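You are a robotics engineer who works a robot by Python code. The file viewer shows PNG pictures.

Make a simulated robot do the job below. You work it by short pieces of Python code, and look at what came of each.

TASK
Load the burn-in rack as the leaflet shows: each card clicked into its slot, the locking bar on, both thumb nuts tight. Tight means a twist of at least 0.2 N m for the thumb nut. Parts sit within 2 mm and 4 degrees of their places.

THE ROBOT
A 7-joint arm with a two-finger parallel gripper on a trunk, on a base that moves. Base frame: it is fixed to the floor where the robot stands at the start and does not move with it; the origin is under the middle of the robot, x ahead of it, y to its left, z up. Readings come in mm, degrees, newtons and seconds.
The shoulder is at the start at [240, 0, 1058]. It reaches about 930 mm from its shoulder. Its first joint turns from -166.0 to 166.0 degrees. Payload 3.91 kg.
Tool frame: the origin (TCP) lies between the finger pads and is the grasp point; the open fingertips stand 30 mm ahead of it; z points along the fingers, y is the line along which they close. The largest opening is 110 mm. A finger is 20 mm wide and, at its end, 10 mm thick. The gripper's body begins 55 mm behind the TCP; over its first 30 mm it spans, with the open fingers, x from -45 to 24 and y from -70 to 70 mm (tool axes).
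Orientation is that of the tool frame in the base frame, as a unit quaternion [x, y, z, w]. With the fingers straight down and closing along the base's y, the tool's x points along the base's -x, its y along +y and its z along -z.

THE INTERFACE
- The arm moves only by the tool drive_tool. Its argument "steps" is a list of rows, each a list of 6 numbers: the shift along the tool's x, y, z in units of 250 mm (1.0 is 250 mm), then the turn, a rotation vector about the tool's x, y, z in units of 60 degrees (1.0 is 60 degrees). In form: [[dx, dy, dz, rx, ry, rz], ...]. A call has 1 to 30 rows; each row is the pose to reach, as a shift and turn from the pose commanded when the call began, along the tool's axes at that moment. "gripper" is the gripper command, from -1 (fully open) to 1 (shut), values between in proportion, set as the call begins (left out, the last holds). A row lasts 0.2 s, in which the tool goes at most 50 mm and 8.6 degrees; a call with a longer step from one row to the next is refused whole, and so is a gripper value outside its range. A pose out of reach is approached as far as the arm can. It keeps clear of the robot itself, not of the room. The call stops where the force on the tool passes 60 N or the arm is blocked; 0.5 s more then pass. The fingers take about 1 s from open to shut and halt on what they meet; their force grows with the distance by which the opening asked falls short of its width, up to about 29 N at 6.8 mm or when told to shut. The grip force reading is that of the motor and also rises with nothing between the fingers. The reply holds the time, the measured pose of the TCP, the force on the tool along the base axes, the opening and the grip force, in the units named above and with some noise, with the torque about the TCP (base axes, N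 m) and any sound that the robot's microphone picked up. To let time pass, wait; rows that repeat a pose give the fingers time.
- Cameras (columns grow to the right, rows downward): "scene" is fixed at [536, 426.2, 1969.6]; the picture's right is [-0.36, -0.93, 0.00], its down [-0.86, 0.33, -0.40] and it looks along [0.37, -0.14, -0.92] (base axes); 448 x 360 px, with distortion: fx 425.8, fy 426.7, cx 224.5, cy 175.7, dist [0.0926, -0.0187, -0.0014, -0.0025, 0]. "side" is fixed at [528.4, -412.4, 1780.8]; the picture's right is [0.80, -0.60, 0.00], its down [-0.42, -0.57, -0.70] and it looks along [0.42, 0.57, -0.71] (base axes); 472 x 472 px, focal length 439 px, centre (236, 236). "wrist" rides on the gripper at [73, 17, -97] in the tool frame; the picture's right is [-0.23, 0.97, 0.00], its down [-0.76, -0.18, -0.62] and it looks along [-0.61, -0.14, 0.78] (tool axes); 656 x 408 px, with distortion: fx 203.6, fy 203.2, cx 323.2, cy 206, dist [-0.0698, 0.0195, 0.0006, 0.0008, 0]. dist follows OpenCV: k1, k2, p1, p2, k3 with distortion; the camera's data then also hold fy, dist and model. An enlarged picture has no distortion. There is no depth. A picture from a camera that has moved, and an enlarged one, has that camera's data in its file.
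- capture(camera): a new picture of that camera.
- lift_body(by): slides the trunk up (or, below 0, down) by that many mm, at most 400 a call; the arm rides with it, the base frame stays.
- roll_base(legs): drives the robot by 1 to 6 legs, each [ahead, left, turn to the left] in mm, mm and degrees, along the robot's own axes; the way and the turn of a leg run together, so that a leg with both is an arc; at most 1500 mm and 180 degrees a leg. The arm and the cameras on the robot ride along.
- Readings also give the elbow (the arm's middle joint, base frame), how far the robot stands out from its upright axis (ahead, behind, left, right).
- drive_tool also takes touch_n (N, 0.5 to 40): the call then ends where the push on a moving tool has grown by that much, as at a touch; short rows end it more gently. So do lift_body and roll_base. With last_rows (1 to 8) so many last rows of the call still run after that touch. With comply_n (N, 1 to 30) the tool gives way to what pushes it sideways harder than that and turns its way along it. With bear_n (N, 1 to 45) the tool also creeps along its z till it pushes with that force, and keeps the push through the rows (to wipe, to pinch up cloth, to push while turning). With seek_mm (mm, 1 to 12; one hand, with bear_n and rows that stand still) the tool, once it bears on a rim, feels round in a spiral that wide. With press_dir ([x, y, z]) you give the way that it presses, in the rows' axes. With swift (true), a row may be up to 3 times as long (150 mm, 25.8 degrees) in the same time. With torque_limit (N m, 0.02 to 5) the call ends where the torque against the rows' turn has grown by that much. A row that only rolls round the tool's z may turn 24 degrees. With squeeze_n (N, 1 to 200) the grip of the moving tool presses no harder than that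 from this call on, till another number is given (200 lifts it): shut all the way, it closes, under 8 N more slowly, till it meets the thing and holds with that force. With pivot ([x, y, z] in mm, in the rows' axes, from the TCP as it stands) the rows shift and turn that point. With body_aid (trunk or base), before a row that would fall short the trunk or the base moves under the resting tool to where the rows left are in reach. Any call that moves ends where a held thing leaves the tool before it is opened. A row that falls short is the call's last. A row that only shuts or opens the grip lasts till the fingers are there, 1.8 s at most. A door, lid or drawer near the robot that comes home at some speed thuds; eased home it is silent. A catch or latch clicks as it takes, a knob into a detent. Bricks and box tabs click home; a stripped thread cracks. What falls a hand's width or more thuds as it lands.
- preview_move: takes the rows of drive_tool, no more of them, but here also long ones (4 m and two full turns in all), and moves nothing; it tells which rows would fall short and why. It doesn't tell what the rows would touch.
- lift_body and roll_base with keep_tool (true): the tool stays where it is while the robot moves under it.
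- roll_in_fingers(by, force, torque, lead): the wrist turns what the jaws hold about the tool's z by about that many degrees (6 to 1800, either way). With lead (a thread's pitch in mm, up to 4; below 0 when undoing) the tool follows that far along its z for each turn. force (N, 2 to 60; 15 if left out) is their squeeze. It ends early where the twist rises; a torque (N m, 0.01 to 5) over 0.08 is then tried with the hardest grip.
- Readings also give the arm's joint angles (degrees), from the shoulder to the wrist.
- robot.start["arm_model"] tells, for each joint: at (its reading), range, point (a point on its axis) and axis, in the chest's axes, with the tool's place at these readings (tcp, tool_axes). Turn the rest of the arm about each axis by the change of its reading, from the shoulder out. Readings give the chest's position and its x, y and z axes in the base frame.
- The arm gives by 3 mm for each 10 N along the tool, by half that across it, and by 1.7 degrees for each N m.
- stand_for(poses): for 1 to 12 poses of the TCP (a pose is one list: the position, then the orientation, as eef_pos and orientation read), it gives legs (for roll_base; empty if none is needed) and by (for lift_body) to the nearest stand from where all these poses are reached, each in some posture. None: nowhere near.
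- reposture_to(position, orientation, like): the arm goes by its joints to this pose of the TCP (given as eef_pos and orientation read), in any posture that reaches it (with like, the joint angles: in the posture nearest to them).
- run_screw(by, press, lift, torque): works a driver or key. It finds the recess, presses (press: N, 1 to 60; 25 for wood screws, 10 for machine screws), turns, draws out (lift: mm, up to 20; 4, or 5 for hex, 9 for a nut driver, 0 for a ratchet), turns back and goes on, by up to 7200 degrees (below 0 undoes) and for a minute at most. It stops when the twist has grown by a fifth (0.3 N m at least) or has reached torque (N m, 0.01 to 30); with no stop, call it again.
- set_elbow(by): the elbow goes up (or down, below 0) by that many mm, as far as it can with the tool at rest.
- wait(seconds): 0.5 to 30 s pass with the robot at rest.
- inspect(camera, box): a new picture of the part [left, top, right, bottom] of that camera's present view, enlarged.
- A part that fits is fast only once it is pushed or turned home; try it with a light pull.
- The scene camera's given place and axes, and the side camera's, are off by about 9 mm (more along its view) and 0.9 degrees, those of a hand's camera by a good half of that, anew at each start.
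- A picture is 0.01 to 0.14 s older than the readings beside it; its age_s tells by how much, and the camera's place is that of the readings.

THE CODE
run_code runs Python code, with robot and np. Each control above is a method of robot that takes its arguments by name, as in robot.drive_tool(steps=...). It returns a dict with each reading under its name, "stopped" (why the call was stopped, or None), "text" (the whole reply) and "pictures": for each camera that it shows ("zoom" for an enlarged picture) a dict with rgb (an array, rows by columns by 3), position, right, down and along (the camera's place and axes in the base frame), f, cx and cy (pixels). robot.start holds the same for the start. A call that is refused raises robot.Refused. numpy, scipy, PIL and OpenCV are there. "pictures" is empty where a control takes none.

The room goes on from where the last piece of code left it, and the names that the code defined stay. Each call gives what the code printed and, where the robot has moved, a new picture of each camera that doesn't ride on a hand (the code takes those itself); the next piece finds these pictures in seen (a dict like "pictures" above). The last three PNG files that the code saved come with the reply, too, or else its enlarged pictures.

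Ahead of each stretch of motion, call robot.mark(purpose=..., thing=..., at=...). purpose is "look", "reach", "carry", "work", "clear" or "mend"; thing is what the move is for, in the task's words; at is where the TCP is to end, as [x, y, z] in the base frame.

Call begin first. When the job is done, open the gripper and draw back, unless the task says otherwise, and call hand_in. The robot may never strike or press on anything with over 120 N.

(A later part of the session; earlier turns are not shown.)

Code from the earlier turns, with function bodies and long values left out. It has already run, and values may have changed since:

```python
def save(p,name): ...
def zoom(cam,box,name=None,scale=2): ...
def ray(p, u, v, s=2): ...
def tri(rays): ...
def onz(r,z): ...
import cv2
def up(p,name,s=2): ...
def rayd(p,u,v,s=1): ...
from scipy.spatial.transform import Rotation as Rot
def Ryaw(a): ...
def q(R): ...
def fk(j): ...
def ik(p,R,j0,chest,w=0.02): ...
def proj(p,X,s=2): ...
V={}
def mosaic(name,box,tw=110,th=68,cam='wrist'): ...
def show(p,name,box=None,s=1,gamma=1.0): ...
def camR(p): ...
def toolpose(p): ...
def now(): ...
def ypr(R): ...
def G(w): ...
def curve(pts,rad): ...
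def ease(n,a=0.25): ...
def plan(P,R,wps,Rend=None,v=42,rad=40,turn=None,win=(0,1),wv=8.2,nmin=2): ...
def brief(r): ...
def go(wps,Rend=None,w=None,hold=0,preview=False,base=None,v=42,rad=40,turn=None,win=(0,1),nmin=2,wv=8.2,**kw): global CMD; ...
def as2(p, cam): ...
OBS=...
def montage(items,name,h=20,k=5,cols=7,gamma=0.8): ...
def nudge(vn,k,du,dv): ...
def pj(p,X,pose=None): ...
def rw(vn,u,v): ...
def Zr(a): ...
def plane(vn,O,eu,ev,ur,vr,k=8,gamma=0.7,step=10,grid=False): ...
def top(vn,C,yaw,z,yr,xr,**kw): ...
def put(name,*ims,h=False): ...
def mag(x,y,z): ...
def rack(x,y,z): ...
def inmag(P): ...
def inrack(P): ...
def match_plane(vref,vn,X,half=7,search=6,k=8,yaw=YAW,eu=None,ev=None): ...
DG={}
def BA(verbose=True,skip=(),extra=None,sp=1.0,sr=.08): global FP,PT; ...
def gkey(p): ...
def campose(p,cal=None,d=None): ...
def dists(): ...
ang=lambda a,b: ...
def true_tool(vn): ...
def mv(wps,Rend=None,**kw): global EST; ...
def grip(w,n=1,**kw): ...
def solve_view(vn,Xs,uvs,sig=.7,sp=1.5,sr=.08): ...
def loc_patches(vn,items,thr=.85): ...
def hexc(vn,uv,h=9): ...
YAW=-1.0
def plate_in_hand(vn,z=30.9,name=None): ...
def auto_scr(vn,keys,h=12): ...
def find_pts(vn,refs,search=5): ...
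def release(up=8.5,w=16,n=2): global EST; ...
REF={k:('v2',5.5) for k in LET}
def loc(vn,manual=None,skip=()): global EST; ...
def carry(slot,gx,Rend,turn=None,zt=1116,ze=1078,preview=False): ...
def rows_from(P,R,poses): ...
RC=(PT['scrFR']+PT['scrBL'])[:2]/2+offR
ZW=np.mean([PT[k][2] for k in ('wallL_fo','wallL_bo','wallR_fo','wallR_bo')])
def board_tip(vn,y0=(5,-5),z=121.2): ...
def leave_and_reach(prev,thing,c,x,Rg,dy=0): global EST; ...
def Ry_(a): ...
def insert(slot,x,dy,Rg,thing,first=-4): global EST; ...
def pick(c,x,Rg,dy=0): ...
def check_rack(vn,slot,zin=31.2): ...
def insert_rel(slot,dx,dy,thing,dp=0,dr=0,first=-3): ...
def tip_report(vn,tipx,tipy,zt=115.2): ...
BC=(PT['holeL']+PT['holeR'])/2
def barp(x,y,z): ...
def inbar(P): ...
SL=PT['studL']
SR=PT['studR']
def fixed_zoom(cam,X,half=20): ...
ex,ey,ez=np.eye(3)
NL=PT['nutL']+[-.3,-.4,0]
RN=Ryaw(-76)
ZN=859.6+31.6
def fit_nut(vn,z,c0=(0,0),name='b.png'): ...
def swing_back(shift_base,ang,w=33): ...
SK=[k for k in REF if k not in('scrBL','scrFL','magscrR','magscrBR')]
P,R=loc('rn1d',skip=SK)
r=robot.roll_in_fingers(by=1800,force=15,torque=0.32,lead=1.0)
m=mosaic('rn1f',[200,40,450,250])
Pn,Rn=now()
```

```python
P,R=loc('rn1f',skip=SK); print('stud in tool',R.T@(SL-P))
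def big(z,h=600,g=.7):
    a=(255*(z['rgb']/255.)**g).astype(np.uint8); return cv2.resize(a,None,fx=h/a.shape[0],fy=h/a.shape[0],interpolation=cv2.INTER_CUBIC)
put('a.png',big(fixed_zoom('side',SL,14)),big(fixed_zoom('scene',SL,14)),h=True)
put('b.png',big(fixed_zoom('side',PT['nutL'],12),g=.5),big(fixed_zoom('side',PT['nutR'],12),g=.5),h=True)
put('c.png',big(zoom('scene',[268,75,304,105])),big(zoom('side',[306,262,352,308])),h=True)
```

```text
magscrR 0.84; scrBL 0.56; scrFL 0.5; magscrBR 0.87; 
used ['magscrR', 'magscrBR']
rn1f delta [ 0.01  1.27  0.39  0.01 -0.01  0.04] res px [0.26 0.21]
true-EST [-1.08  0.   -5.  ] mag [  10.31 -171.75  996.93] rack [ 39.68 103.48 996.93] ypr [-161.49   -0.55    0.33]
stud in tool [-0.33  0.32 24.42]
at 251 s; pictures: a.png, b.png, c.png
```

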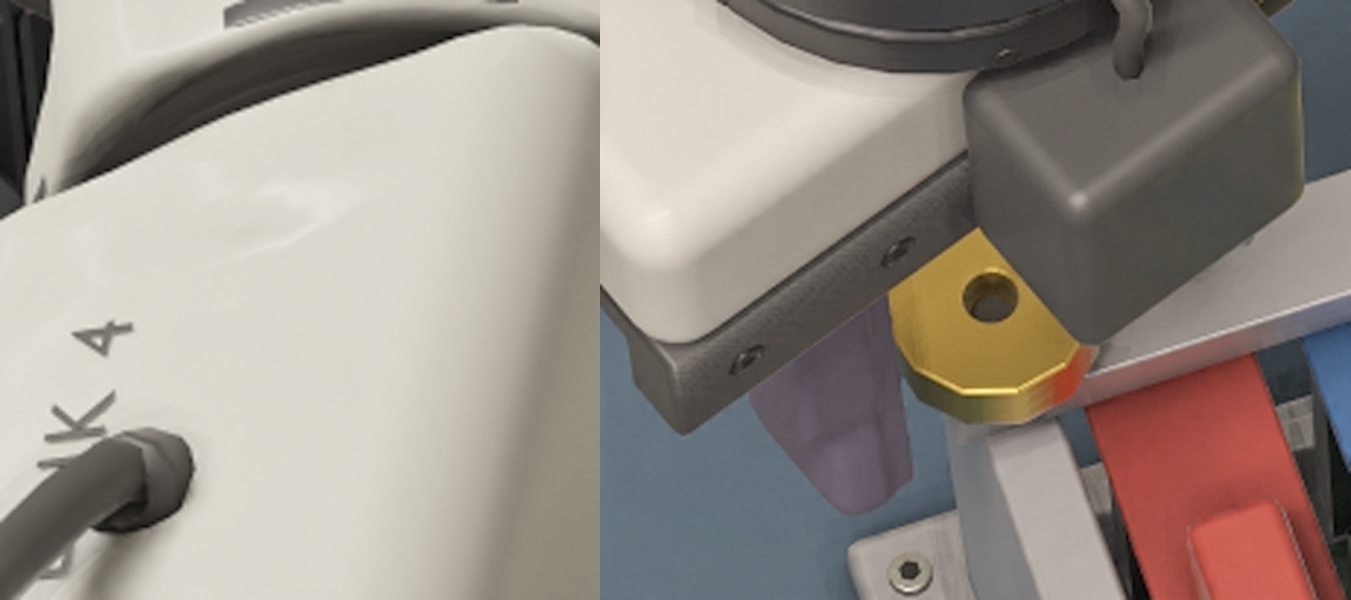

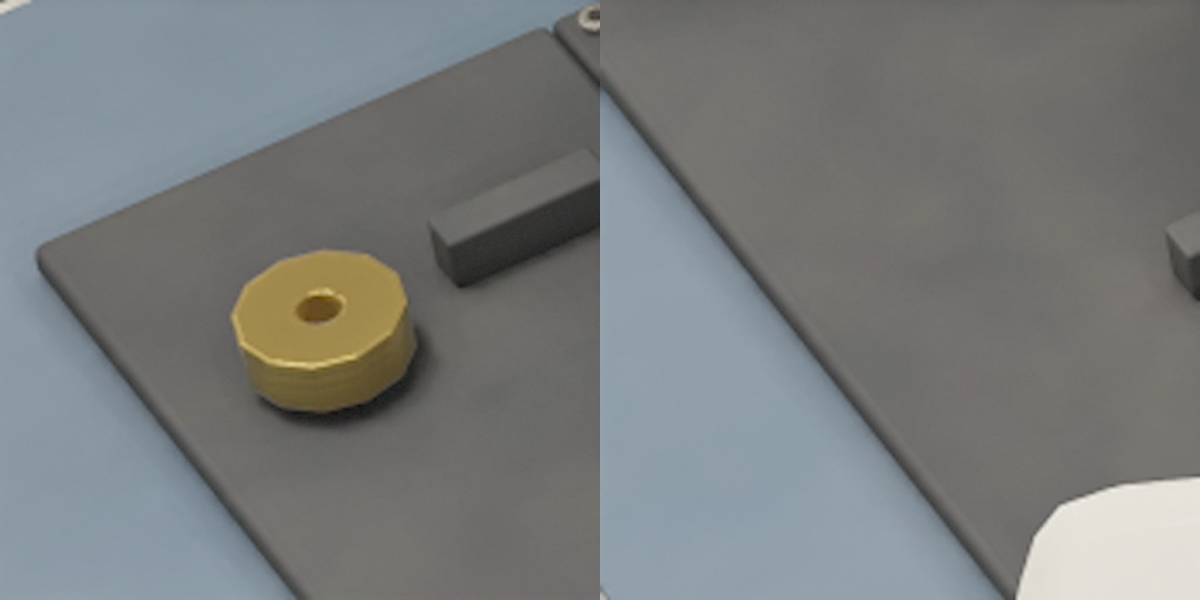

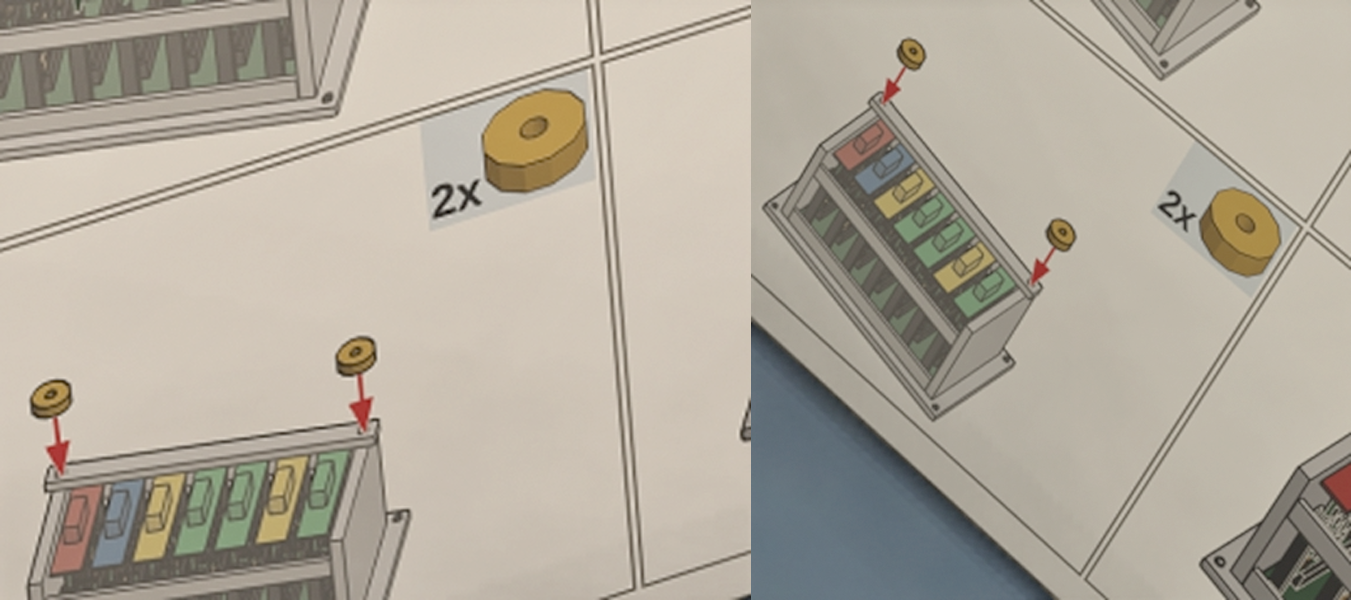

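```python
# nut top now: where the sight lines through its hole meet the stud's axis
def on_axis(r_,X):
    o,d=r_; t=((X-o)[:2]@d[:2])/(d[:2]@d[:2]); return o+t*d
s=1/.8
print('wrist',on_axis(rw('rn1f',600*s,738*s),SL))
z=fixed_zoom('scene',SL,14); V['zs']=z; k=600/z['rgb'].shape[0]
print('scene',on_axis(rw('zs',(990-600)/k,295/k),SL), 'tri',tri([rw('rn1f',600*s,738*s),rw('zs',(990-600)/k,295/k)]))
# tray height from the foot of a bar support
z=fixed_zoom('side',barp(-8,67,862),12); V['zt']=z
Z=Zr(YAW)
a=top('p7',BC,YAW,865.9,(80,55),(20,-22),k=14,step=2,gamma=.5)
b=plane('zt',barp(0,63,0),Z[:,0],ez,(-22,20),(882,840),k=14,step=2,gamma=.5)
c=plane('gn1',barp(0,-63,0),Z[:,0],ez,(-22,20),(882,840),k=14,step=2,gamma=.5)
put('a.png',a,b,c,h=True)
```

```text
wrist [984.27 332.64 976.17]
scene [984.27 332.26 976.22] tri (array([984.28, 332.45, 976.22]), array([0.19, 0.19]))
at 251 s; pictures: a.png
```

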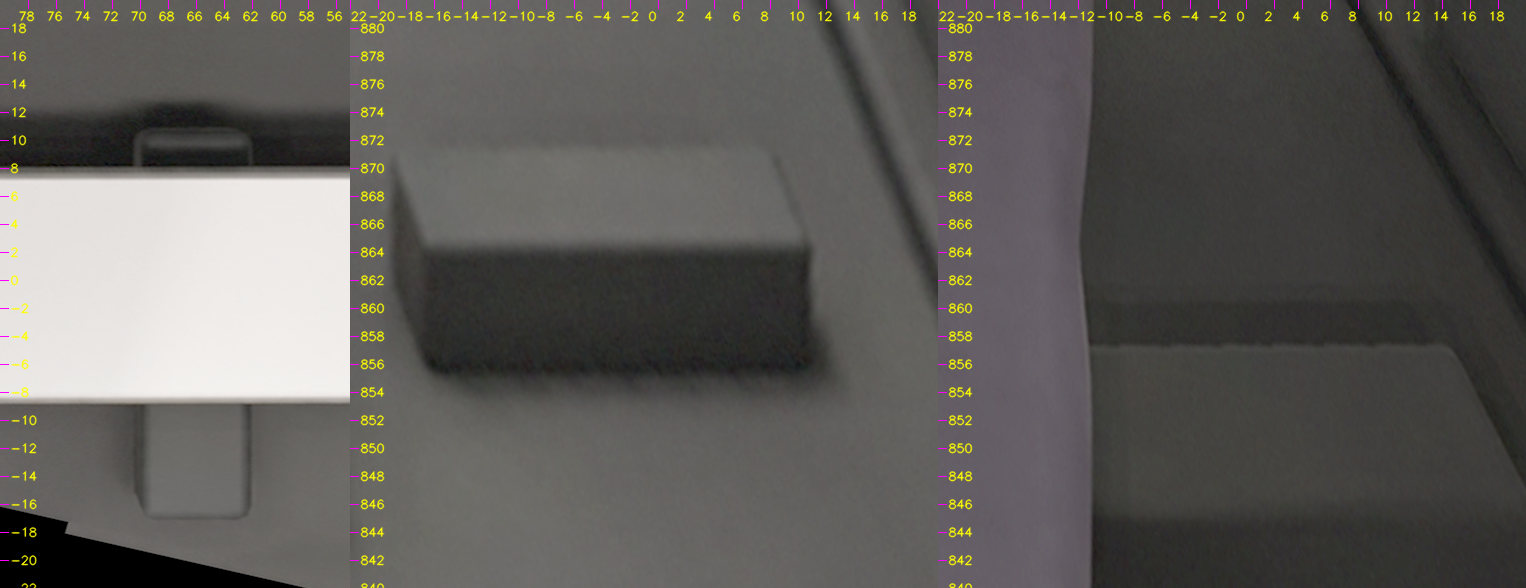

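```python
EST=[np.r_[SL[:2],997.0],Ryaw(-161.5)]; EST[1]=Rot.from_euler('yx',[-.25,.15],degrees=True).as_matrix()@EST[1]
wps=[np.r_[EST[0][:2],1042],np.r_[NL[:2],1020],np.r_[NL[:2],912]]
robot.mark(purpose='reach',thing='thumb nut',at=[NL[0],NL[1],ZN])
r=mv(wps,RN,v=40,rad=[26,45],turn=85.5,win=(.06,.92),w=33)
E0=[EST[0].copy(),EST[1].copy()]
m=mosaic('pn2',[200,40,450,250]); show(m,'a.png',gamma=0.8,s=.7)
```

```text
t 254.1 pos [853.7, 558.1, 912.5] F [0.2, -0.7, 0.4] T [-0.04, -0.01, 0.02] w 32.9 gf 0.0 stop None
    joint angles: [18.2, 101.8, -88.0, 118.4, -79.1, 86.2, -3.6] | joints allow a turn about the tool's z of: [180.0, -170.0] | trunk travel left (down, up): [-574.0, 108.0]
    cam-tcp [853.32 559.15 911.96] ypr [-76.03  -0.35   0.04] err [ 0.39  1.13 -0.04]
pn2 (1310, 1588, 3) pos [ 851.5  634.  1009.3] spread [0. 0. 0.]
at 254 s; pictures: scene, side, a.png
```

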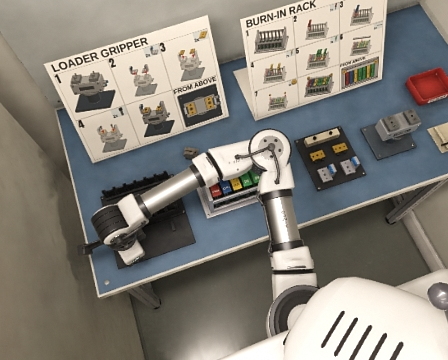

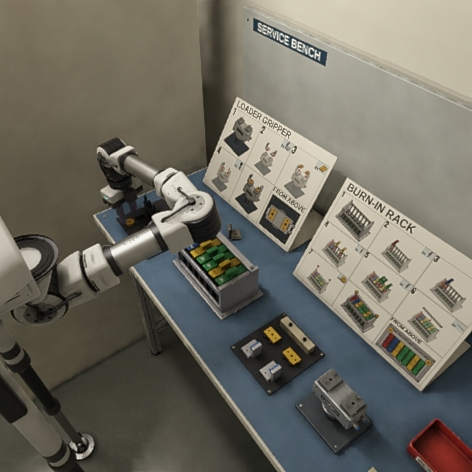

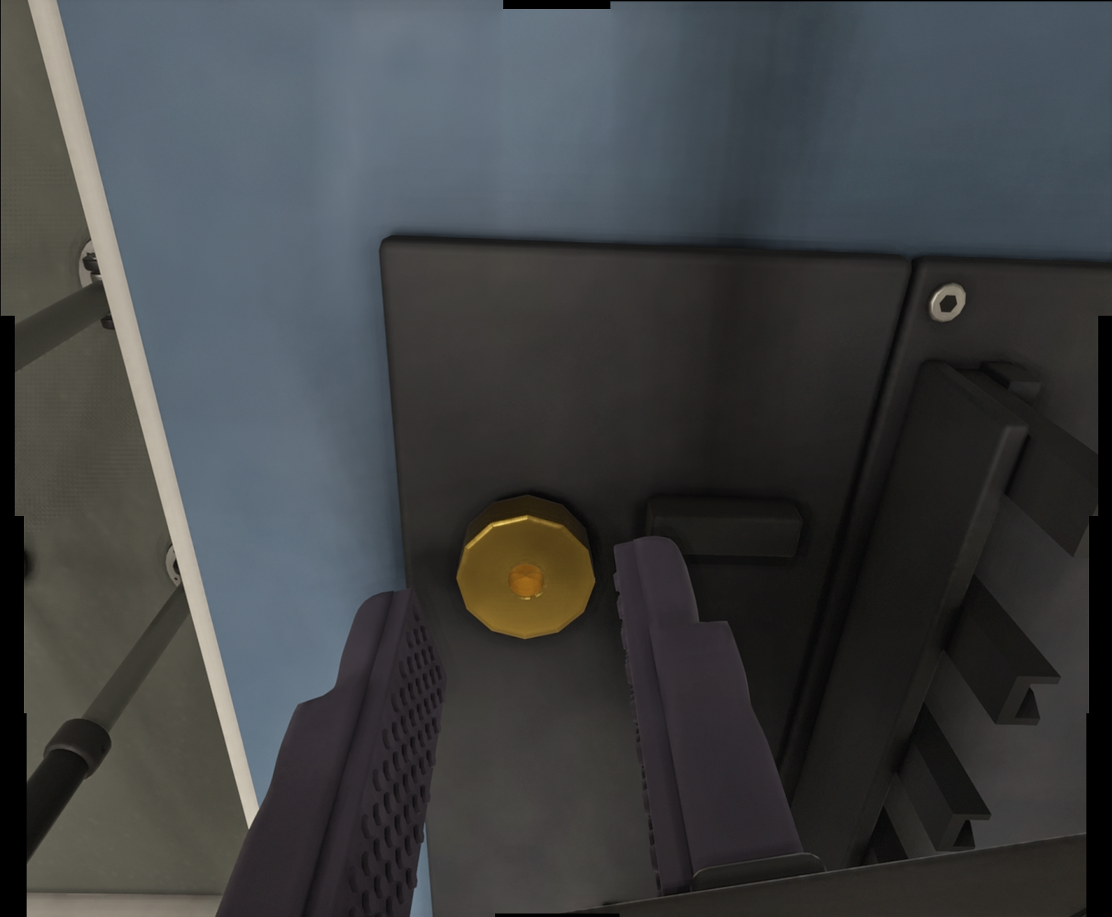

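```python
s=1/.7
PT['nutL']=NL.copy()
P,R=loc('pn2',manual=dict(nutL=(526*s,580.5*s),magscrL=hexc('pn2',(948*s,302*s),16)),skip=list(REF))
c=R.T@(NL-P); print(c); fit_nut('pn2',c[2],c[:2])
a=plane('pn2',np.r_[NL[:2],865.9],ey,ex,(40,-40),(50,-30),k=8,step=5,gamma=.5)[0]
for yaw,col in ((-16,(0,255,0)),(-76,(255,0,0))):
    for sg in (1,-1):
        q_=[Ryaw(yaw)@np.array([x,sg*y,0]) for x,y in ((10,16.5),(10,27.5),(-10,27.5),(-10,16.5))]
        cv2.polylines(a,[np.array([[(40-v[1])*8,(50-v[0])*8] for v in q_],np.int32)],True,col,1)
put('a.png',a)
```

```text
used ['nutL', 'magscrL']
pn2 delta [-0.4  -0.56  0.67 -0.   -0.01 -0.02] res px [0.74 0.14]
true-EST [-0.04  0.57  0.63] mag [-124.97   51.93  912.63] rack [-95.61 327.16 912.63] ypr [-76.05  -0.36   0.04]
[-0.52 -0.38 43.95]
at 254 s; pictures: b.png, a.png
```

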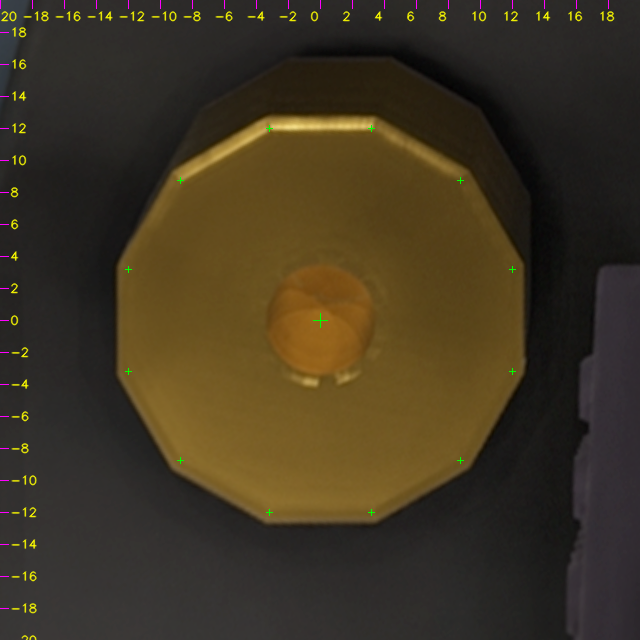

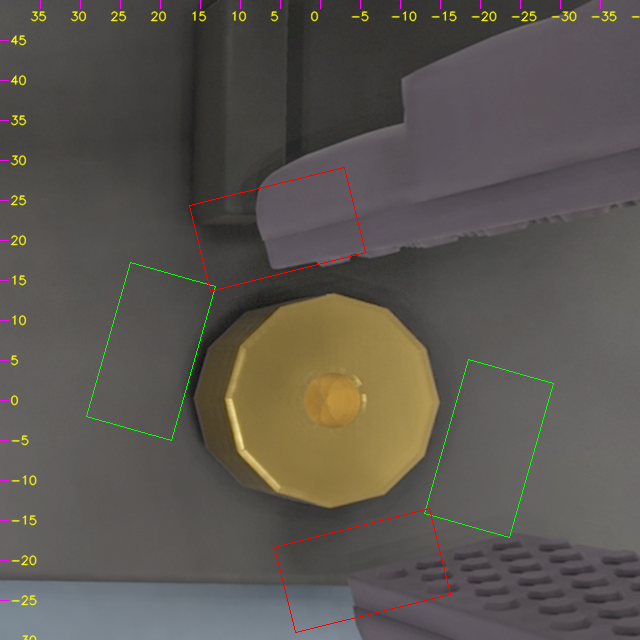

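```python
EST=[P*.6+E0[0]*.4,Rot.from_euler('y',-.25,degrees=True).as_matrix()@E0[1]]
RN2=Ryaw(-16)
r=mv([np.r_[NL[:2],903],np.r_[NL[:2],ZN]],RN2,v=5,rad=3,turn=60,win=(0,.52),touch_n=5)
assert not r['stopped']; E0=[EST[0].copy(),EST[1].copy()]
m=mosaic('gn2',[240,100,440,250]); show(m,'a.png',gamma=0.8,s=.8)
DG[gkey(m)]=np.r_[EST[0]-toolpose(m)[0],0,0,0]
fit_nut('gn2',ZN-868.67)
```

```text
t 257.0 pos [853.1, 557.1, 892.1] F [-0.1, -0.4, 0.0] T [0.0, -0.04, 0.0] w 32.9 gf 0.0 stop None
    joint angles: [18.3, 96.1, -87.9, 119.1, -83.9, 88.4, -63.0] | joints allow a turn about the tool's z of: [240.0, -110.0] | trunk travel left (down, up): [-574.0, 108.0]
    cam-tcp [852.79 557.89 891.34] ypr [-16.    -0.1    0.44] err [-0.14 -0.12  0.14]
gn2 (919, 1223, 3) pos [787.1 593.5 988.8] spread [0. 0. 0.]
at 257 s; pictures: scene, side, a.png, b.png
```

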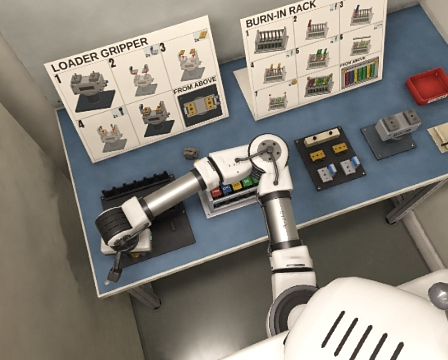

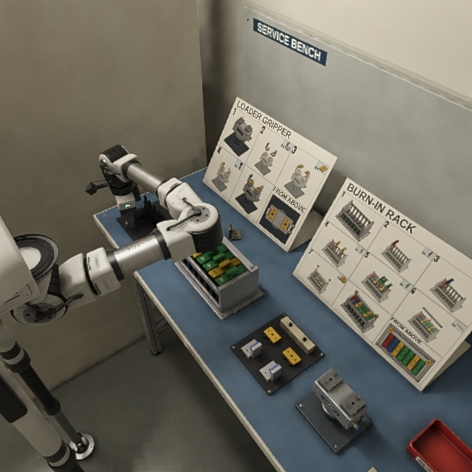

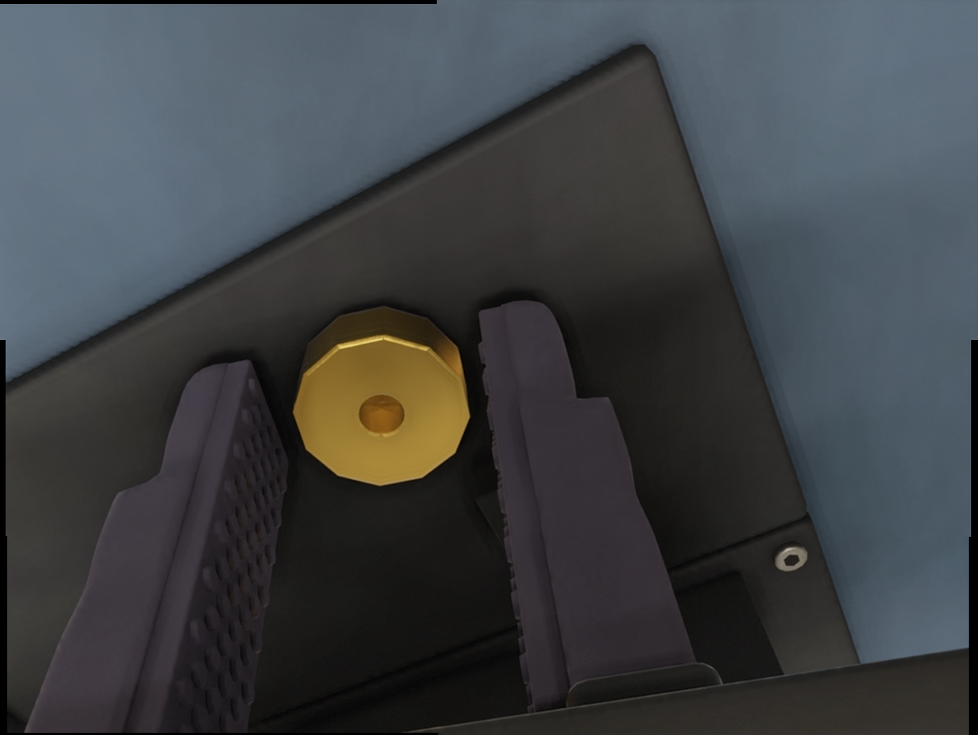

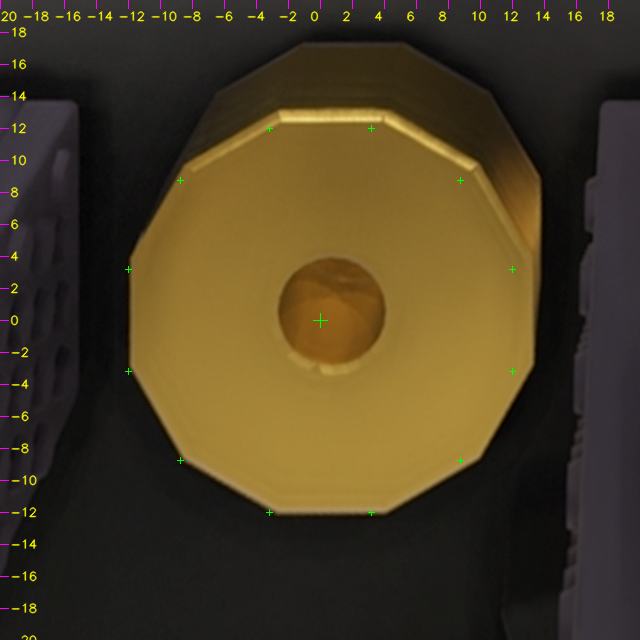

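```python
r=grip(0); assert 21<r['gripper_width']<26
T=np.r_[SR[:2],1012.]-RN2@np.array([.55,0,0])
EST[1]=Rot.from_euler('yx',[-.05,.25],degrees=True).as_matrix()@EST[1]
wps=[np.r_[EST[0][:2],1040],np.r_[T[:2],1038],T]
mv(wps,RN2,v=42,rad=[80,22],preview=True)
robot.mark(purpose='carry',thing='thumb nut',at=[T[0],T[1],1002.5])
r=mv(wps,RN2,v=42,rad=[80,22])
E0=[EST[0].copy(),EST[1].copy()]
m=mosaic('rn2',[190,0,460,250]); show(m,'a.png',gamma=0.8,s=.8)
```

```text
t 257.8 pos [853.1, 557.1, 892.1] F [-0.9, -0.8, 0.4] T [0.0, -0.03, -0.01] w 23.3 gf 28.9 stop None
    mean force: [-0.01, -0.11, 0.04] | joint angles: [18.3, 96.1, -87.9, 119.1, -83.9, 88.4, -62.9] | joints allow a turn about the tool's z of: [240.0, -110.0] | trunk travel left (down, up): [-574.0, 108.0]
19 rows; every row is in reach
t 262.0 pos [980.5, 125.8, 1009.6] F [-0.2, 0.1, 0.4] T [0.01, -0.02, -0.01] w 23.3 gf 29.0 stop None
    joint angles: [72.9, 101.4, -75.6, 105.4, -74.9, 100.4, -128.5] | joints allow a turn about the tool's z of: [130.0, -40.0] | trunk travel left (down, up): [-574.0, 108.0]
    cam-tcp [ 980.47  125.73 1010.93] ypr [-15.88  -0.05   0.03] err [-0.54 -0.47 -1.07]
rn2 (1574, 1732, 3) pos [ 914.8  161.9 1108.2] spread [0. 0. 0.]
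at 262 s; pictures: scene, side, a.png
```

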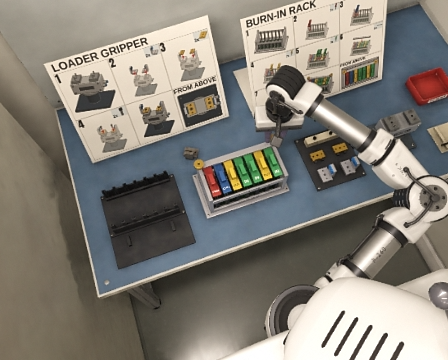

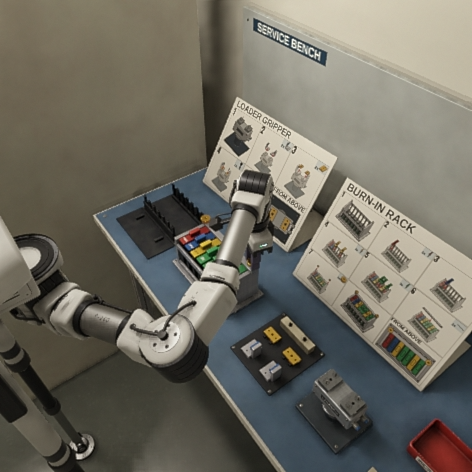

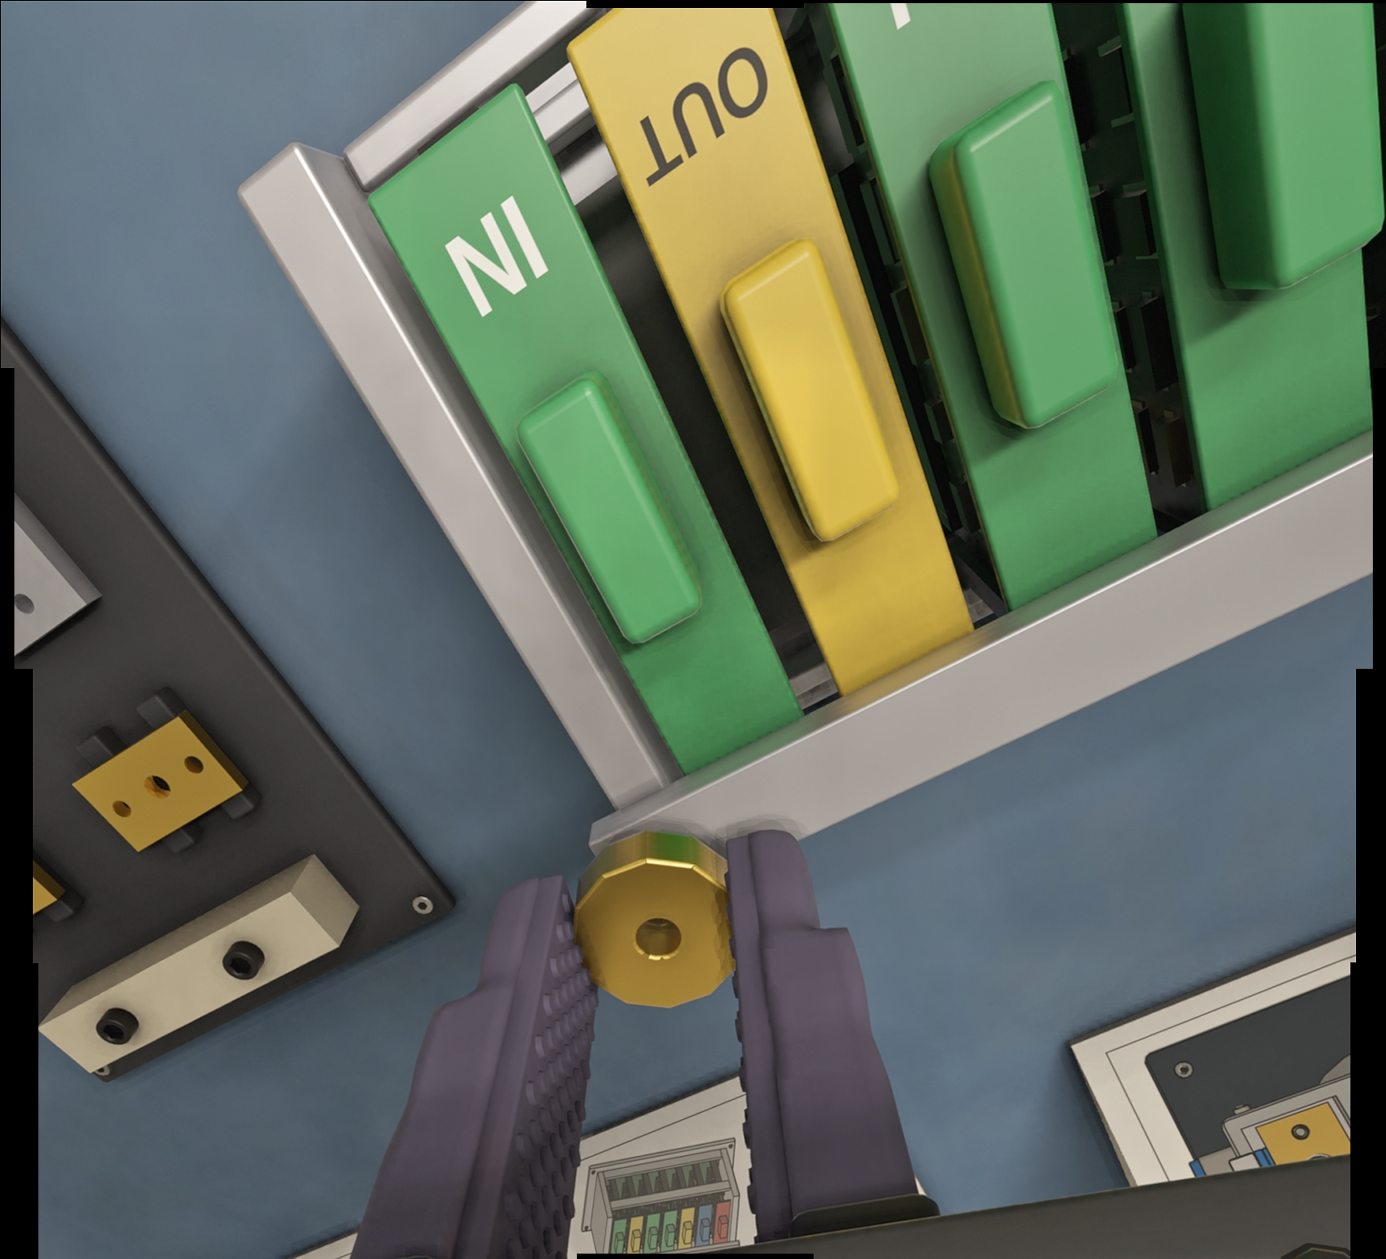

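```python
q6=1/.6
X,res=tri([rw('v1',190.3,865),rw('r3',*hexc('r3',(294,1038),8)),rw('r4',*hexc('r4',(210*q6,658*q6),8)),rw('r5',*hexc('r5',(139*q6,667*q6),8)),rw('r6',*hexc('r6',(156*q6,678*q6),8)),rw('r7',*hexc('r7',(1142*q6,70*q6),14))]); print(X,res); PT['ldscr']=X
X,res=tri([rw('r3',*OBS['r3']['studR']),rw('r5',*V['r5']['obs']['studR']),rw('r6',*V['r6']['obs']['studR']),rw('v2r',*OBS['v2r']['studR']),rw('r7',856.5*q6,319.5*q6),rw('D_rack',*OBS['D_rack']['studR']),rw('S_rack',*OBS['S_rack']['studR'])]); print('studR',X,res,SR)
Xl=rack(-38,-56,ZW-.2); PT['mag_out6']=Xl; OBS['r5']['mag_out6']=0 if False else tuple(pj(V['r5'],Xl)) if 'r5' in OBS else None
```

```text
[1007.24   26.65  857.43] [0.28 0.03 0.21 0.07 0.11 0.26]
studR [980.35 126.45 972.65] [0.16 0.07 0.06 0.12 0.32 0.16 0.05] [980.48 126.35 972.52]
Traceback (most recent call last):
  File "code82", line 5, in <module>
    Xl=rack(-38,-56,ZW-.2); PT['mag_out6']=Xl; OBS['r5']['mag_out6']=0 if False else tuple(pj(V['r5'],Xl)) if 'r5' in OBS else None
                                               ~~~^^^^^^
KeyError: 'r5'
at 262 s; pictures: none, as the robot has not moved
```

```python
SR=X.copy(); s=1/.8
Xl=rack(-38,-56,ZW-.2); PT['mag_out6']=Xl; OBS['r5']={'mag_out6':tuple(pj(V['r5'],Xl))}; REF['mag_out6']=('r5',5.5)
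P,R=loc('rn2',manual=dict(ldscr=hexc('rn2',(422*s,905*s),9),wallR_fo=(237*s,191*s),wallR_fi=(297*s,142*s)),skip=[k for k in REF if k!='mag_out6'])
print('stud in tool',R.T@(SR-P))
fit_nut('rn2',22.5)
put('a.png',top('rn2',RC,YAW,ZW,(-40,-120),(50,-65),k=7,step=5))
```

```text
mag_out6 0.99; 
used ['mag_out6', 'ldscr', 'wallR_fo', 'wallR_fi']
rn2 delta [ 0.25 -0.02 -0.87  0.02 -0.   -0.  ] res px [0.14 0.24 2.16 0.49]
true-EST [-0.28 -0.46 -1.95] mag [  10.38 -378.61 1010.05] rack [  39.74 -103.38 1010.05] ypr [-15.88  -0.05   0.06]
stud in tool [ 0.57  0.53 37.4 ]
at 262 s; pictures: b.png, a.png
```

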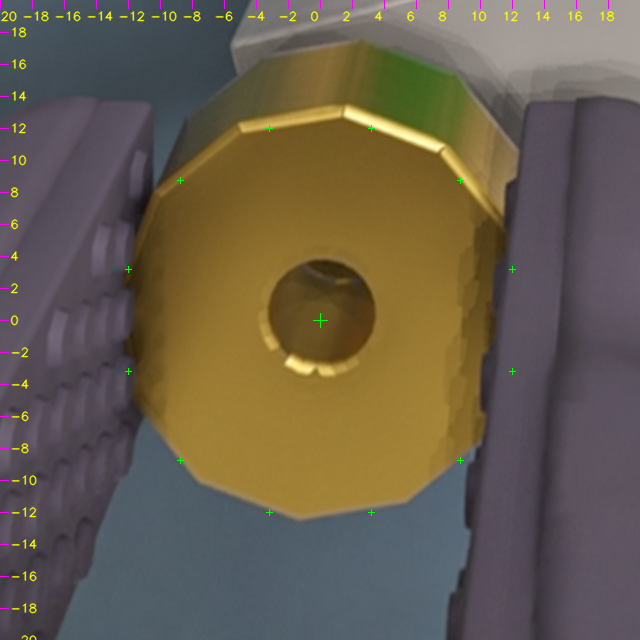

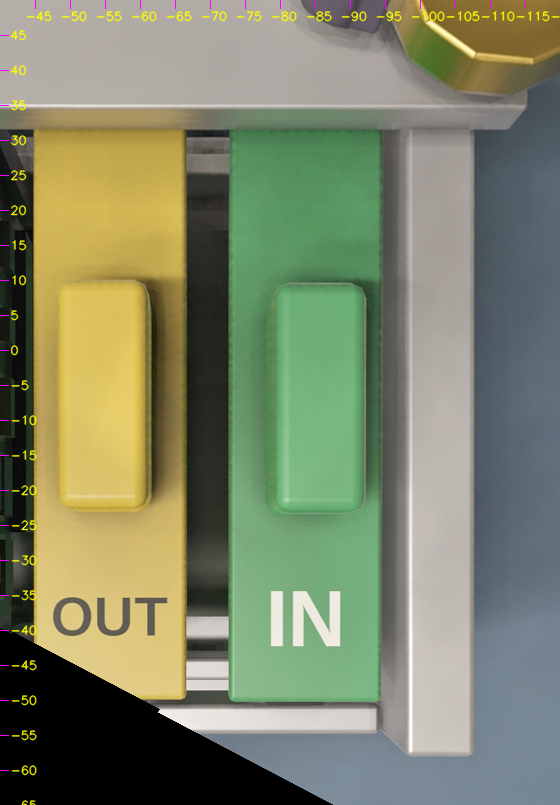

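```python
A=EST[0]+EST[1]@np.array([.1,.3,1.0]); B=np.r_[A[:2],996]
r=mv([A,B],v=2,rad=.8,touch_n=4)
m=mosaic('rn2b',[190,0,460,250]); show(m,'a.png',gamma=0.8,s=.6)
OBS['rn2']=dict(V['rn2']['obs']); REF['ldscr']=('rn2',3.5); REF['wallR_fi']=('rn2',3); REF['mag_out6']=('rn2',5.5)
SK2=[k for k in REF if k not in('mag_out6','ldscr','wallR_fi')]
P,R=loc('rn2b',skip=SK2); print('stud in tool',R.T@(SR-P))
```

```text
t 264.2 pos [981.9, 126.2, 1002.1] F [0.4, 0.2, 1.1] T [0.0, 0.01, -0.04] w 23.2 gf 28.7 stop stopped in row 8: the force on the tool changed by as much as was asked; the commanded pose now lies on the row's line, as far along as the tool got
    joint angles: [72.9, 100.8, -76.3, 105.8, -75.6, 99.9, -128.3] | joints allow a turn about the tool's z of: [150.0, -40.0] | trunk travel left (down, up): [-576.0, 106.0] | stopped in row 8: the force on the tool changed by as much as was asked; the commanded pose now lies on the row's line, as far along as the tool got
    cam-tcp [ 979.87  126.84 1002.7 ] ypr [-16.01  -0.04   0.07] err [-0.84  0.78  6.7 ]
    EST reset from readings
rn2b (1574, 1732, 3) pos [ 914.3  163.1 1100. ] spread [0. 0. 0.]
mag_out6 0.99; ldscr 1.0; wallR_fi 1.0; 
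used ['mag_out6', 'ldscr', 'wallR_fi']
rn2b delta [ 1.3  -1.07 -0.11  0.03 -0.01  0.08] res px [0.06 0.2  0.11]
true-EST [ 0.36 -0.61  0.18] mag [  10.89 -378.44 1002.58] rack [  40.25 -103.21 1002.58] ypr [-15.93  -0.05   0.09]
stud in tool [ 1.    0.23 29.93]
at 264 s; pictures: scene, side, a.png
```

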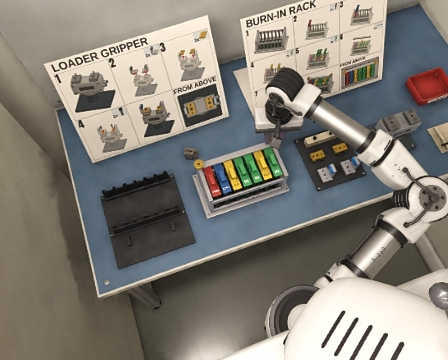

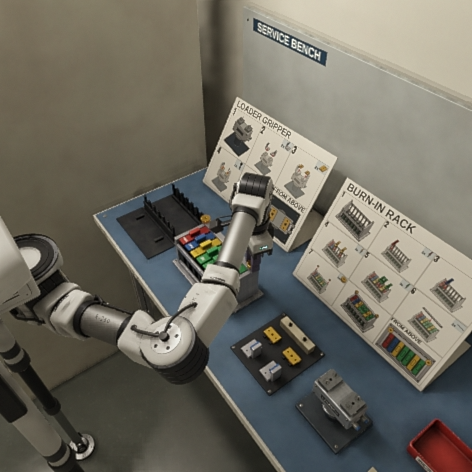

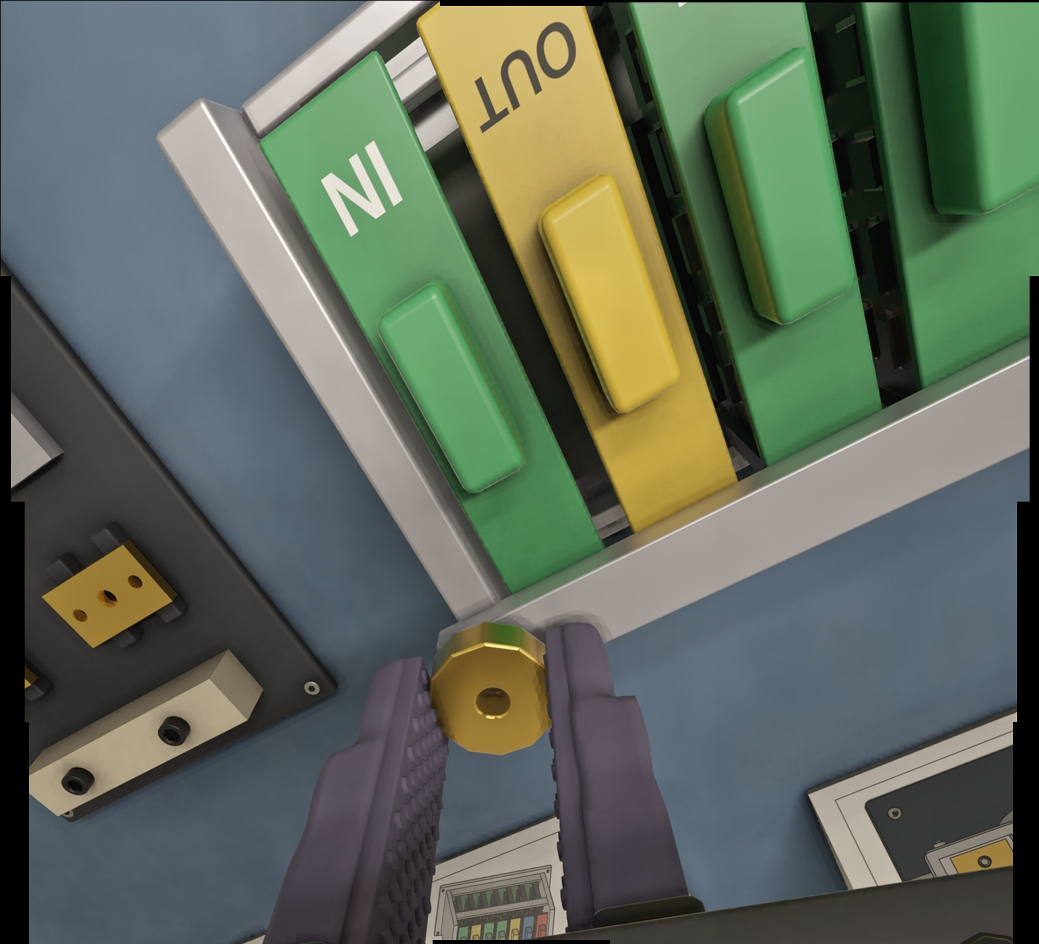

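```python
robot.mark(purpose='work',thing='thumb nut',at=[SR[0],SR[1],997.5])
R_before=EST[1].copy()
angs=[6,20,42,65,88,110,128,140]
r=robot.drive_tool(steps=[[0,0,0,0,0,a/60.] for a in angs],bear_n=4,torque_limit=0.15,pivot=[0.55,0,0]); brief(r); Pn,Rn=now(); print(Pn,ypr(Rn))
assert not r['stopped']
sh=Rn@np.array([.55,0,0]); sh[2]=0.3*max(r['wrist_force'][2],0)+.2
r=swing_back(sh+np.r_[np.array(r['wrist_force'][:2])*.1,0],140,w=31)
m=mosaic('rn2d',[190,0,460,250]); show(m,'a.png',gamma=0.8,s=.6)
P,R=loc('rn2d',skip=SK2); print('stud in tool',R.T@(SR-P))
fit_nut('rn2d',22.5)
```

```text
t 266.4 pos [978.8, 126.0, 1002.9] F [0.2, -0.1, 5.4] T [0.0, 0.08, 0.02] w 23.2 gf 28.9 stop None
    joint angles: [75.2, 115.0, -86.5, 106.1, -65.2, 86.3, 7.1] | joints allow a turn about the tool's z of: [20.0, -180.0] | trunk travel left (down, up): [-576.0, 106.0]
[ 981.08  126.06 1002.47] [-156.01   -0.21   -0.12]
t 269.6 pos [979.8, 127.6, 1001.5] F [0.0, -0.4, 1.1] T [-0.03, 0.02, -0.01] w 31.3 gf 0.1 stop None
    joint angles: [72.8, 100.5, -76.6, 106.0, -75.9, 99.6, -128.2] | joints allow a turn about the tool's z of: [150.0, -40.0] | trunk travel left (down, up): [-576.0, 106.0]
rn2d (1574, 1732, 3) pos [ 916.   163.3 1099.4] spread [0. 0. 0.]
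mag_out6 1.0; ldscr 0.99; wallR_fi 1.0; 
used ['mag_out6', 'ldscr', 'wallR_fi']
rn2d delta [-0.32 -0.6  -0.09  0.01  0.05 -0.02] res px [0.15 0.23 0.18]
true-EST [ 0.08  1.   -0.69] mag [  10.97 -377.44 1001.89] rack [  40.34 -102.22 1001.89] ypr [-15.86  -0.03   0.24]
stud in tool [ 0.8  -0.83 29.23]
at 270 s; pictures: scene, side, a.png, b.png
```

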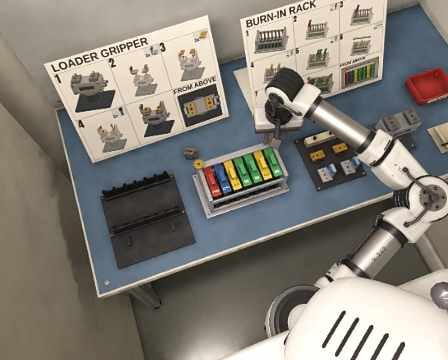

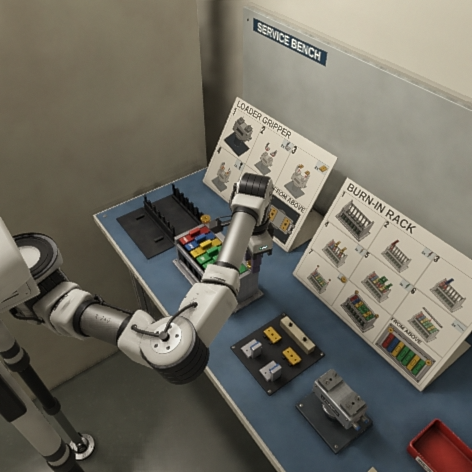

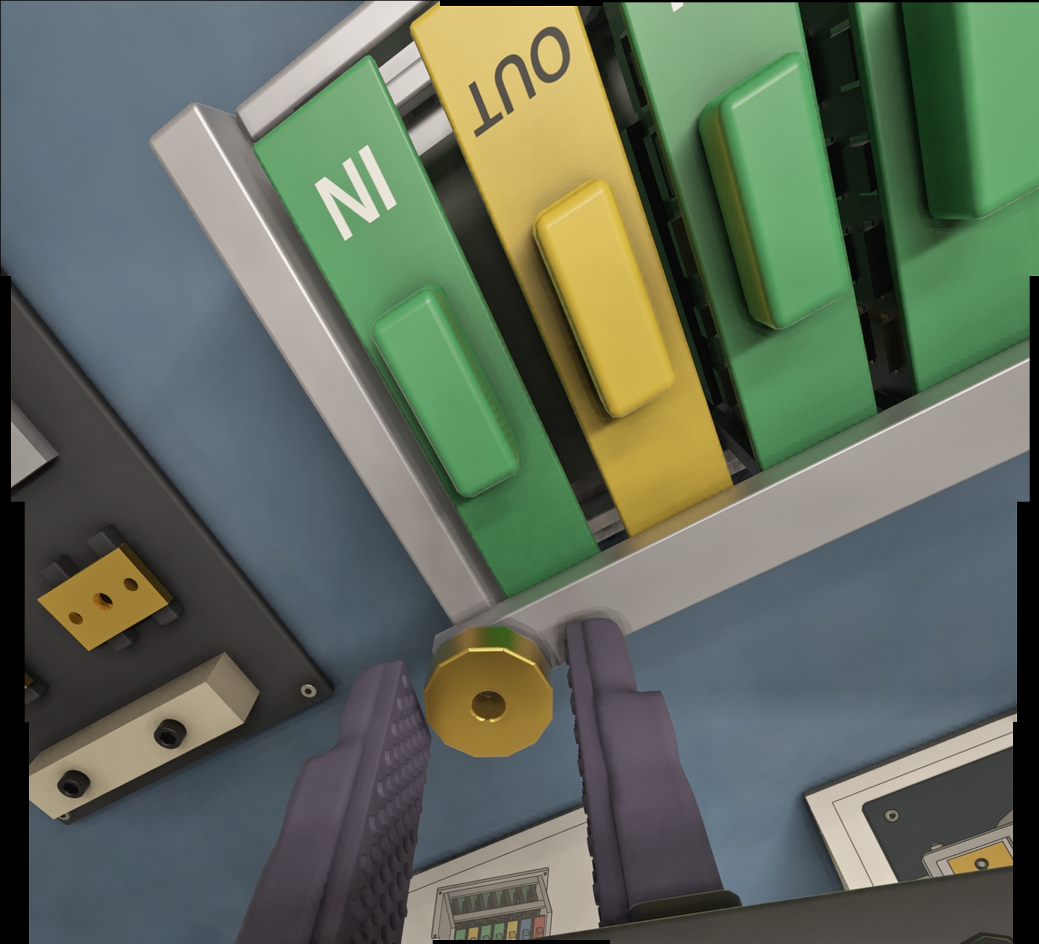

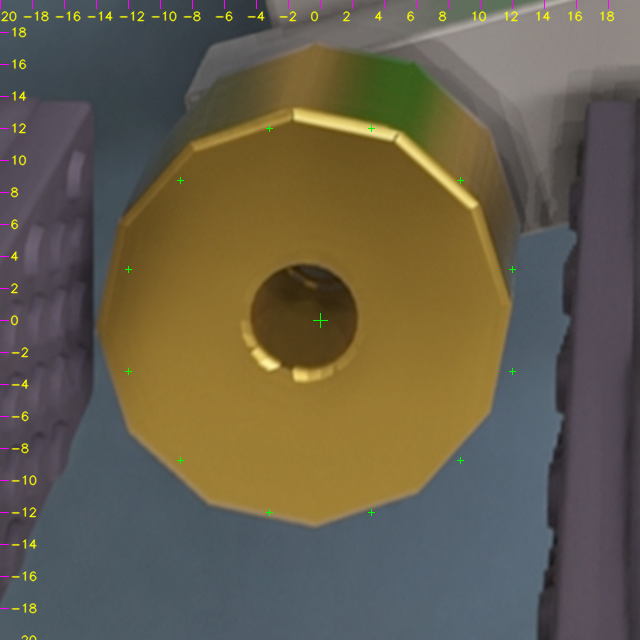

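```python
r=robot.drive_tool(steps=[[.25/250,-.6/250,0,0,0,0]],gripper=G(27.5)); brief(r)
r=robot.roll_in_fingers(by=1800,force=15,torque=0.32,lead=1.0); brief(r)
m=mosaic('rn2e',[190,0,460,250]); show(m,'a.png',gamma=0.8,s=.6); Pn,Rn=now(); print(Pn,ypr(Rn))
fit_nut('rn2e',22.5)
```

```text
t 270.2 pos [980.1, 127.4, 1001.6] F [-0.6, 0.4, -0.3] T [-0.01, 0.02, -0.01] w 27.4 gf 0.0 stop None
    joint angles: [72.8, 100.5, -76.5, 105.9, -75.9, 99.6, -128.3] | joints allow a turn about the tool's z of: [150.0, -40.0] | trunk travel left (down, up): [-576.0, 106.0]
t 328.6 pos [980.8, 125.9, 999.5] F [0.3, 0.5, -0.9] T [0.0, 0.0, 0.04] w 37.5 gf 0.2 stop None
    mean force: [0.04, 0.18, 0.01] | joint angles: [73.6, 101.6, -77.5, 106.5, -75.2, 97.8, 2.0] | trunk travel left (down, up): [-579.0, 104.0] | fingers rolled: 670.0 | strokes: 8
rn2e (1574, 1732, 3) pos [1050.4  151.5 1098.2] spread [0. 0. 0.]
[ 981.19  125.87 1000.04] [-146.48   -0.58    0.35]
at 329 s; pictures: scene, side, a.png, b.png
```

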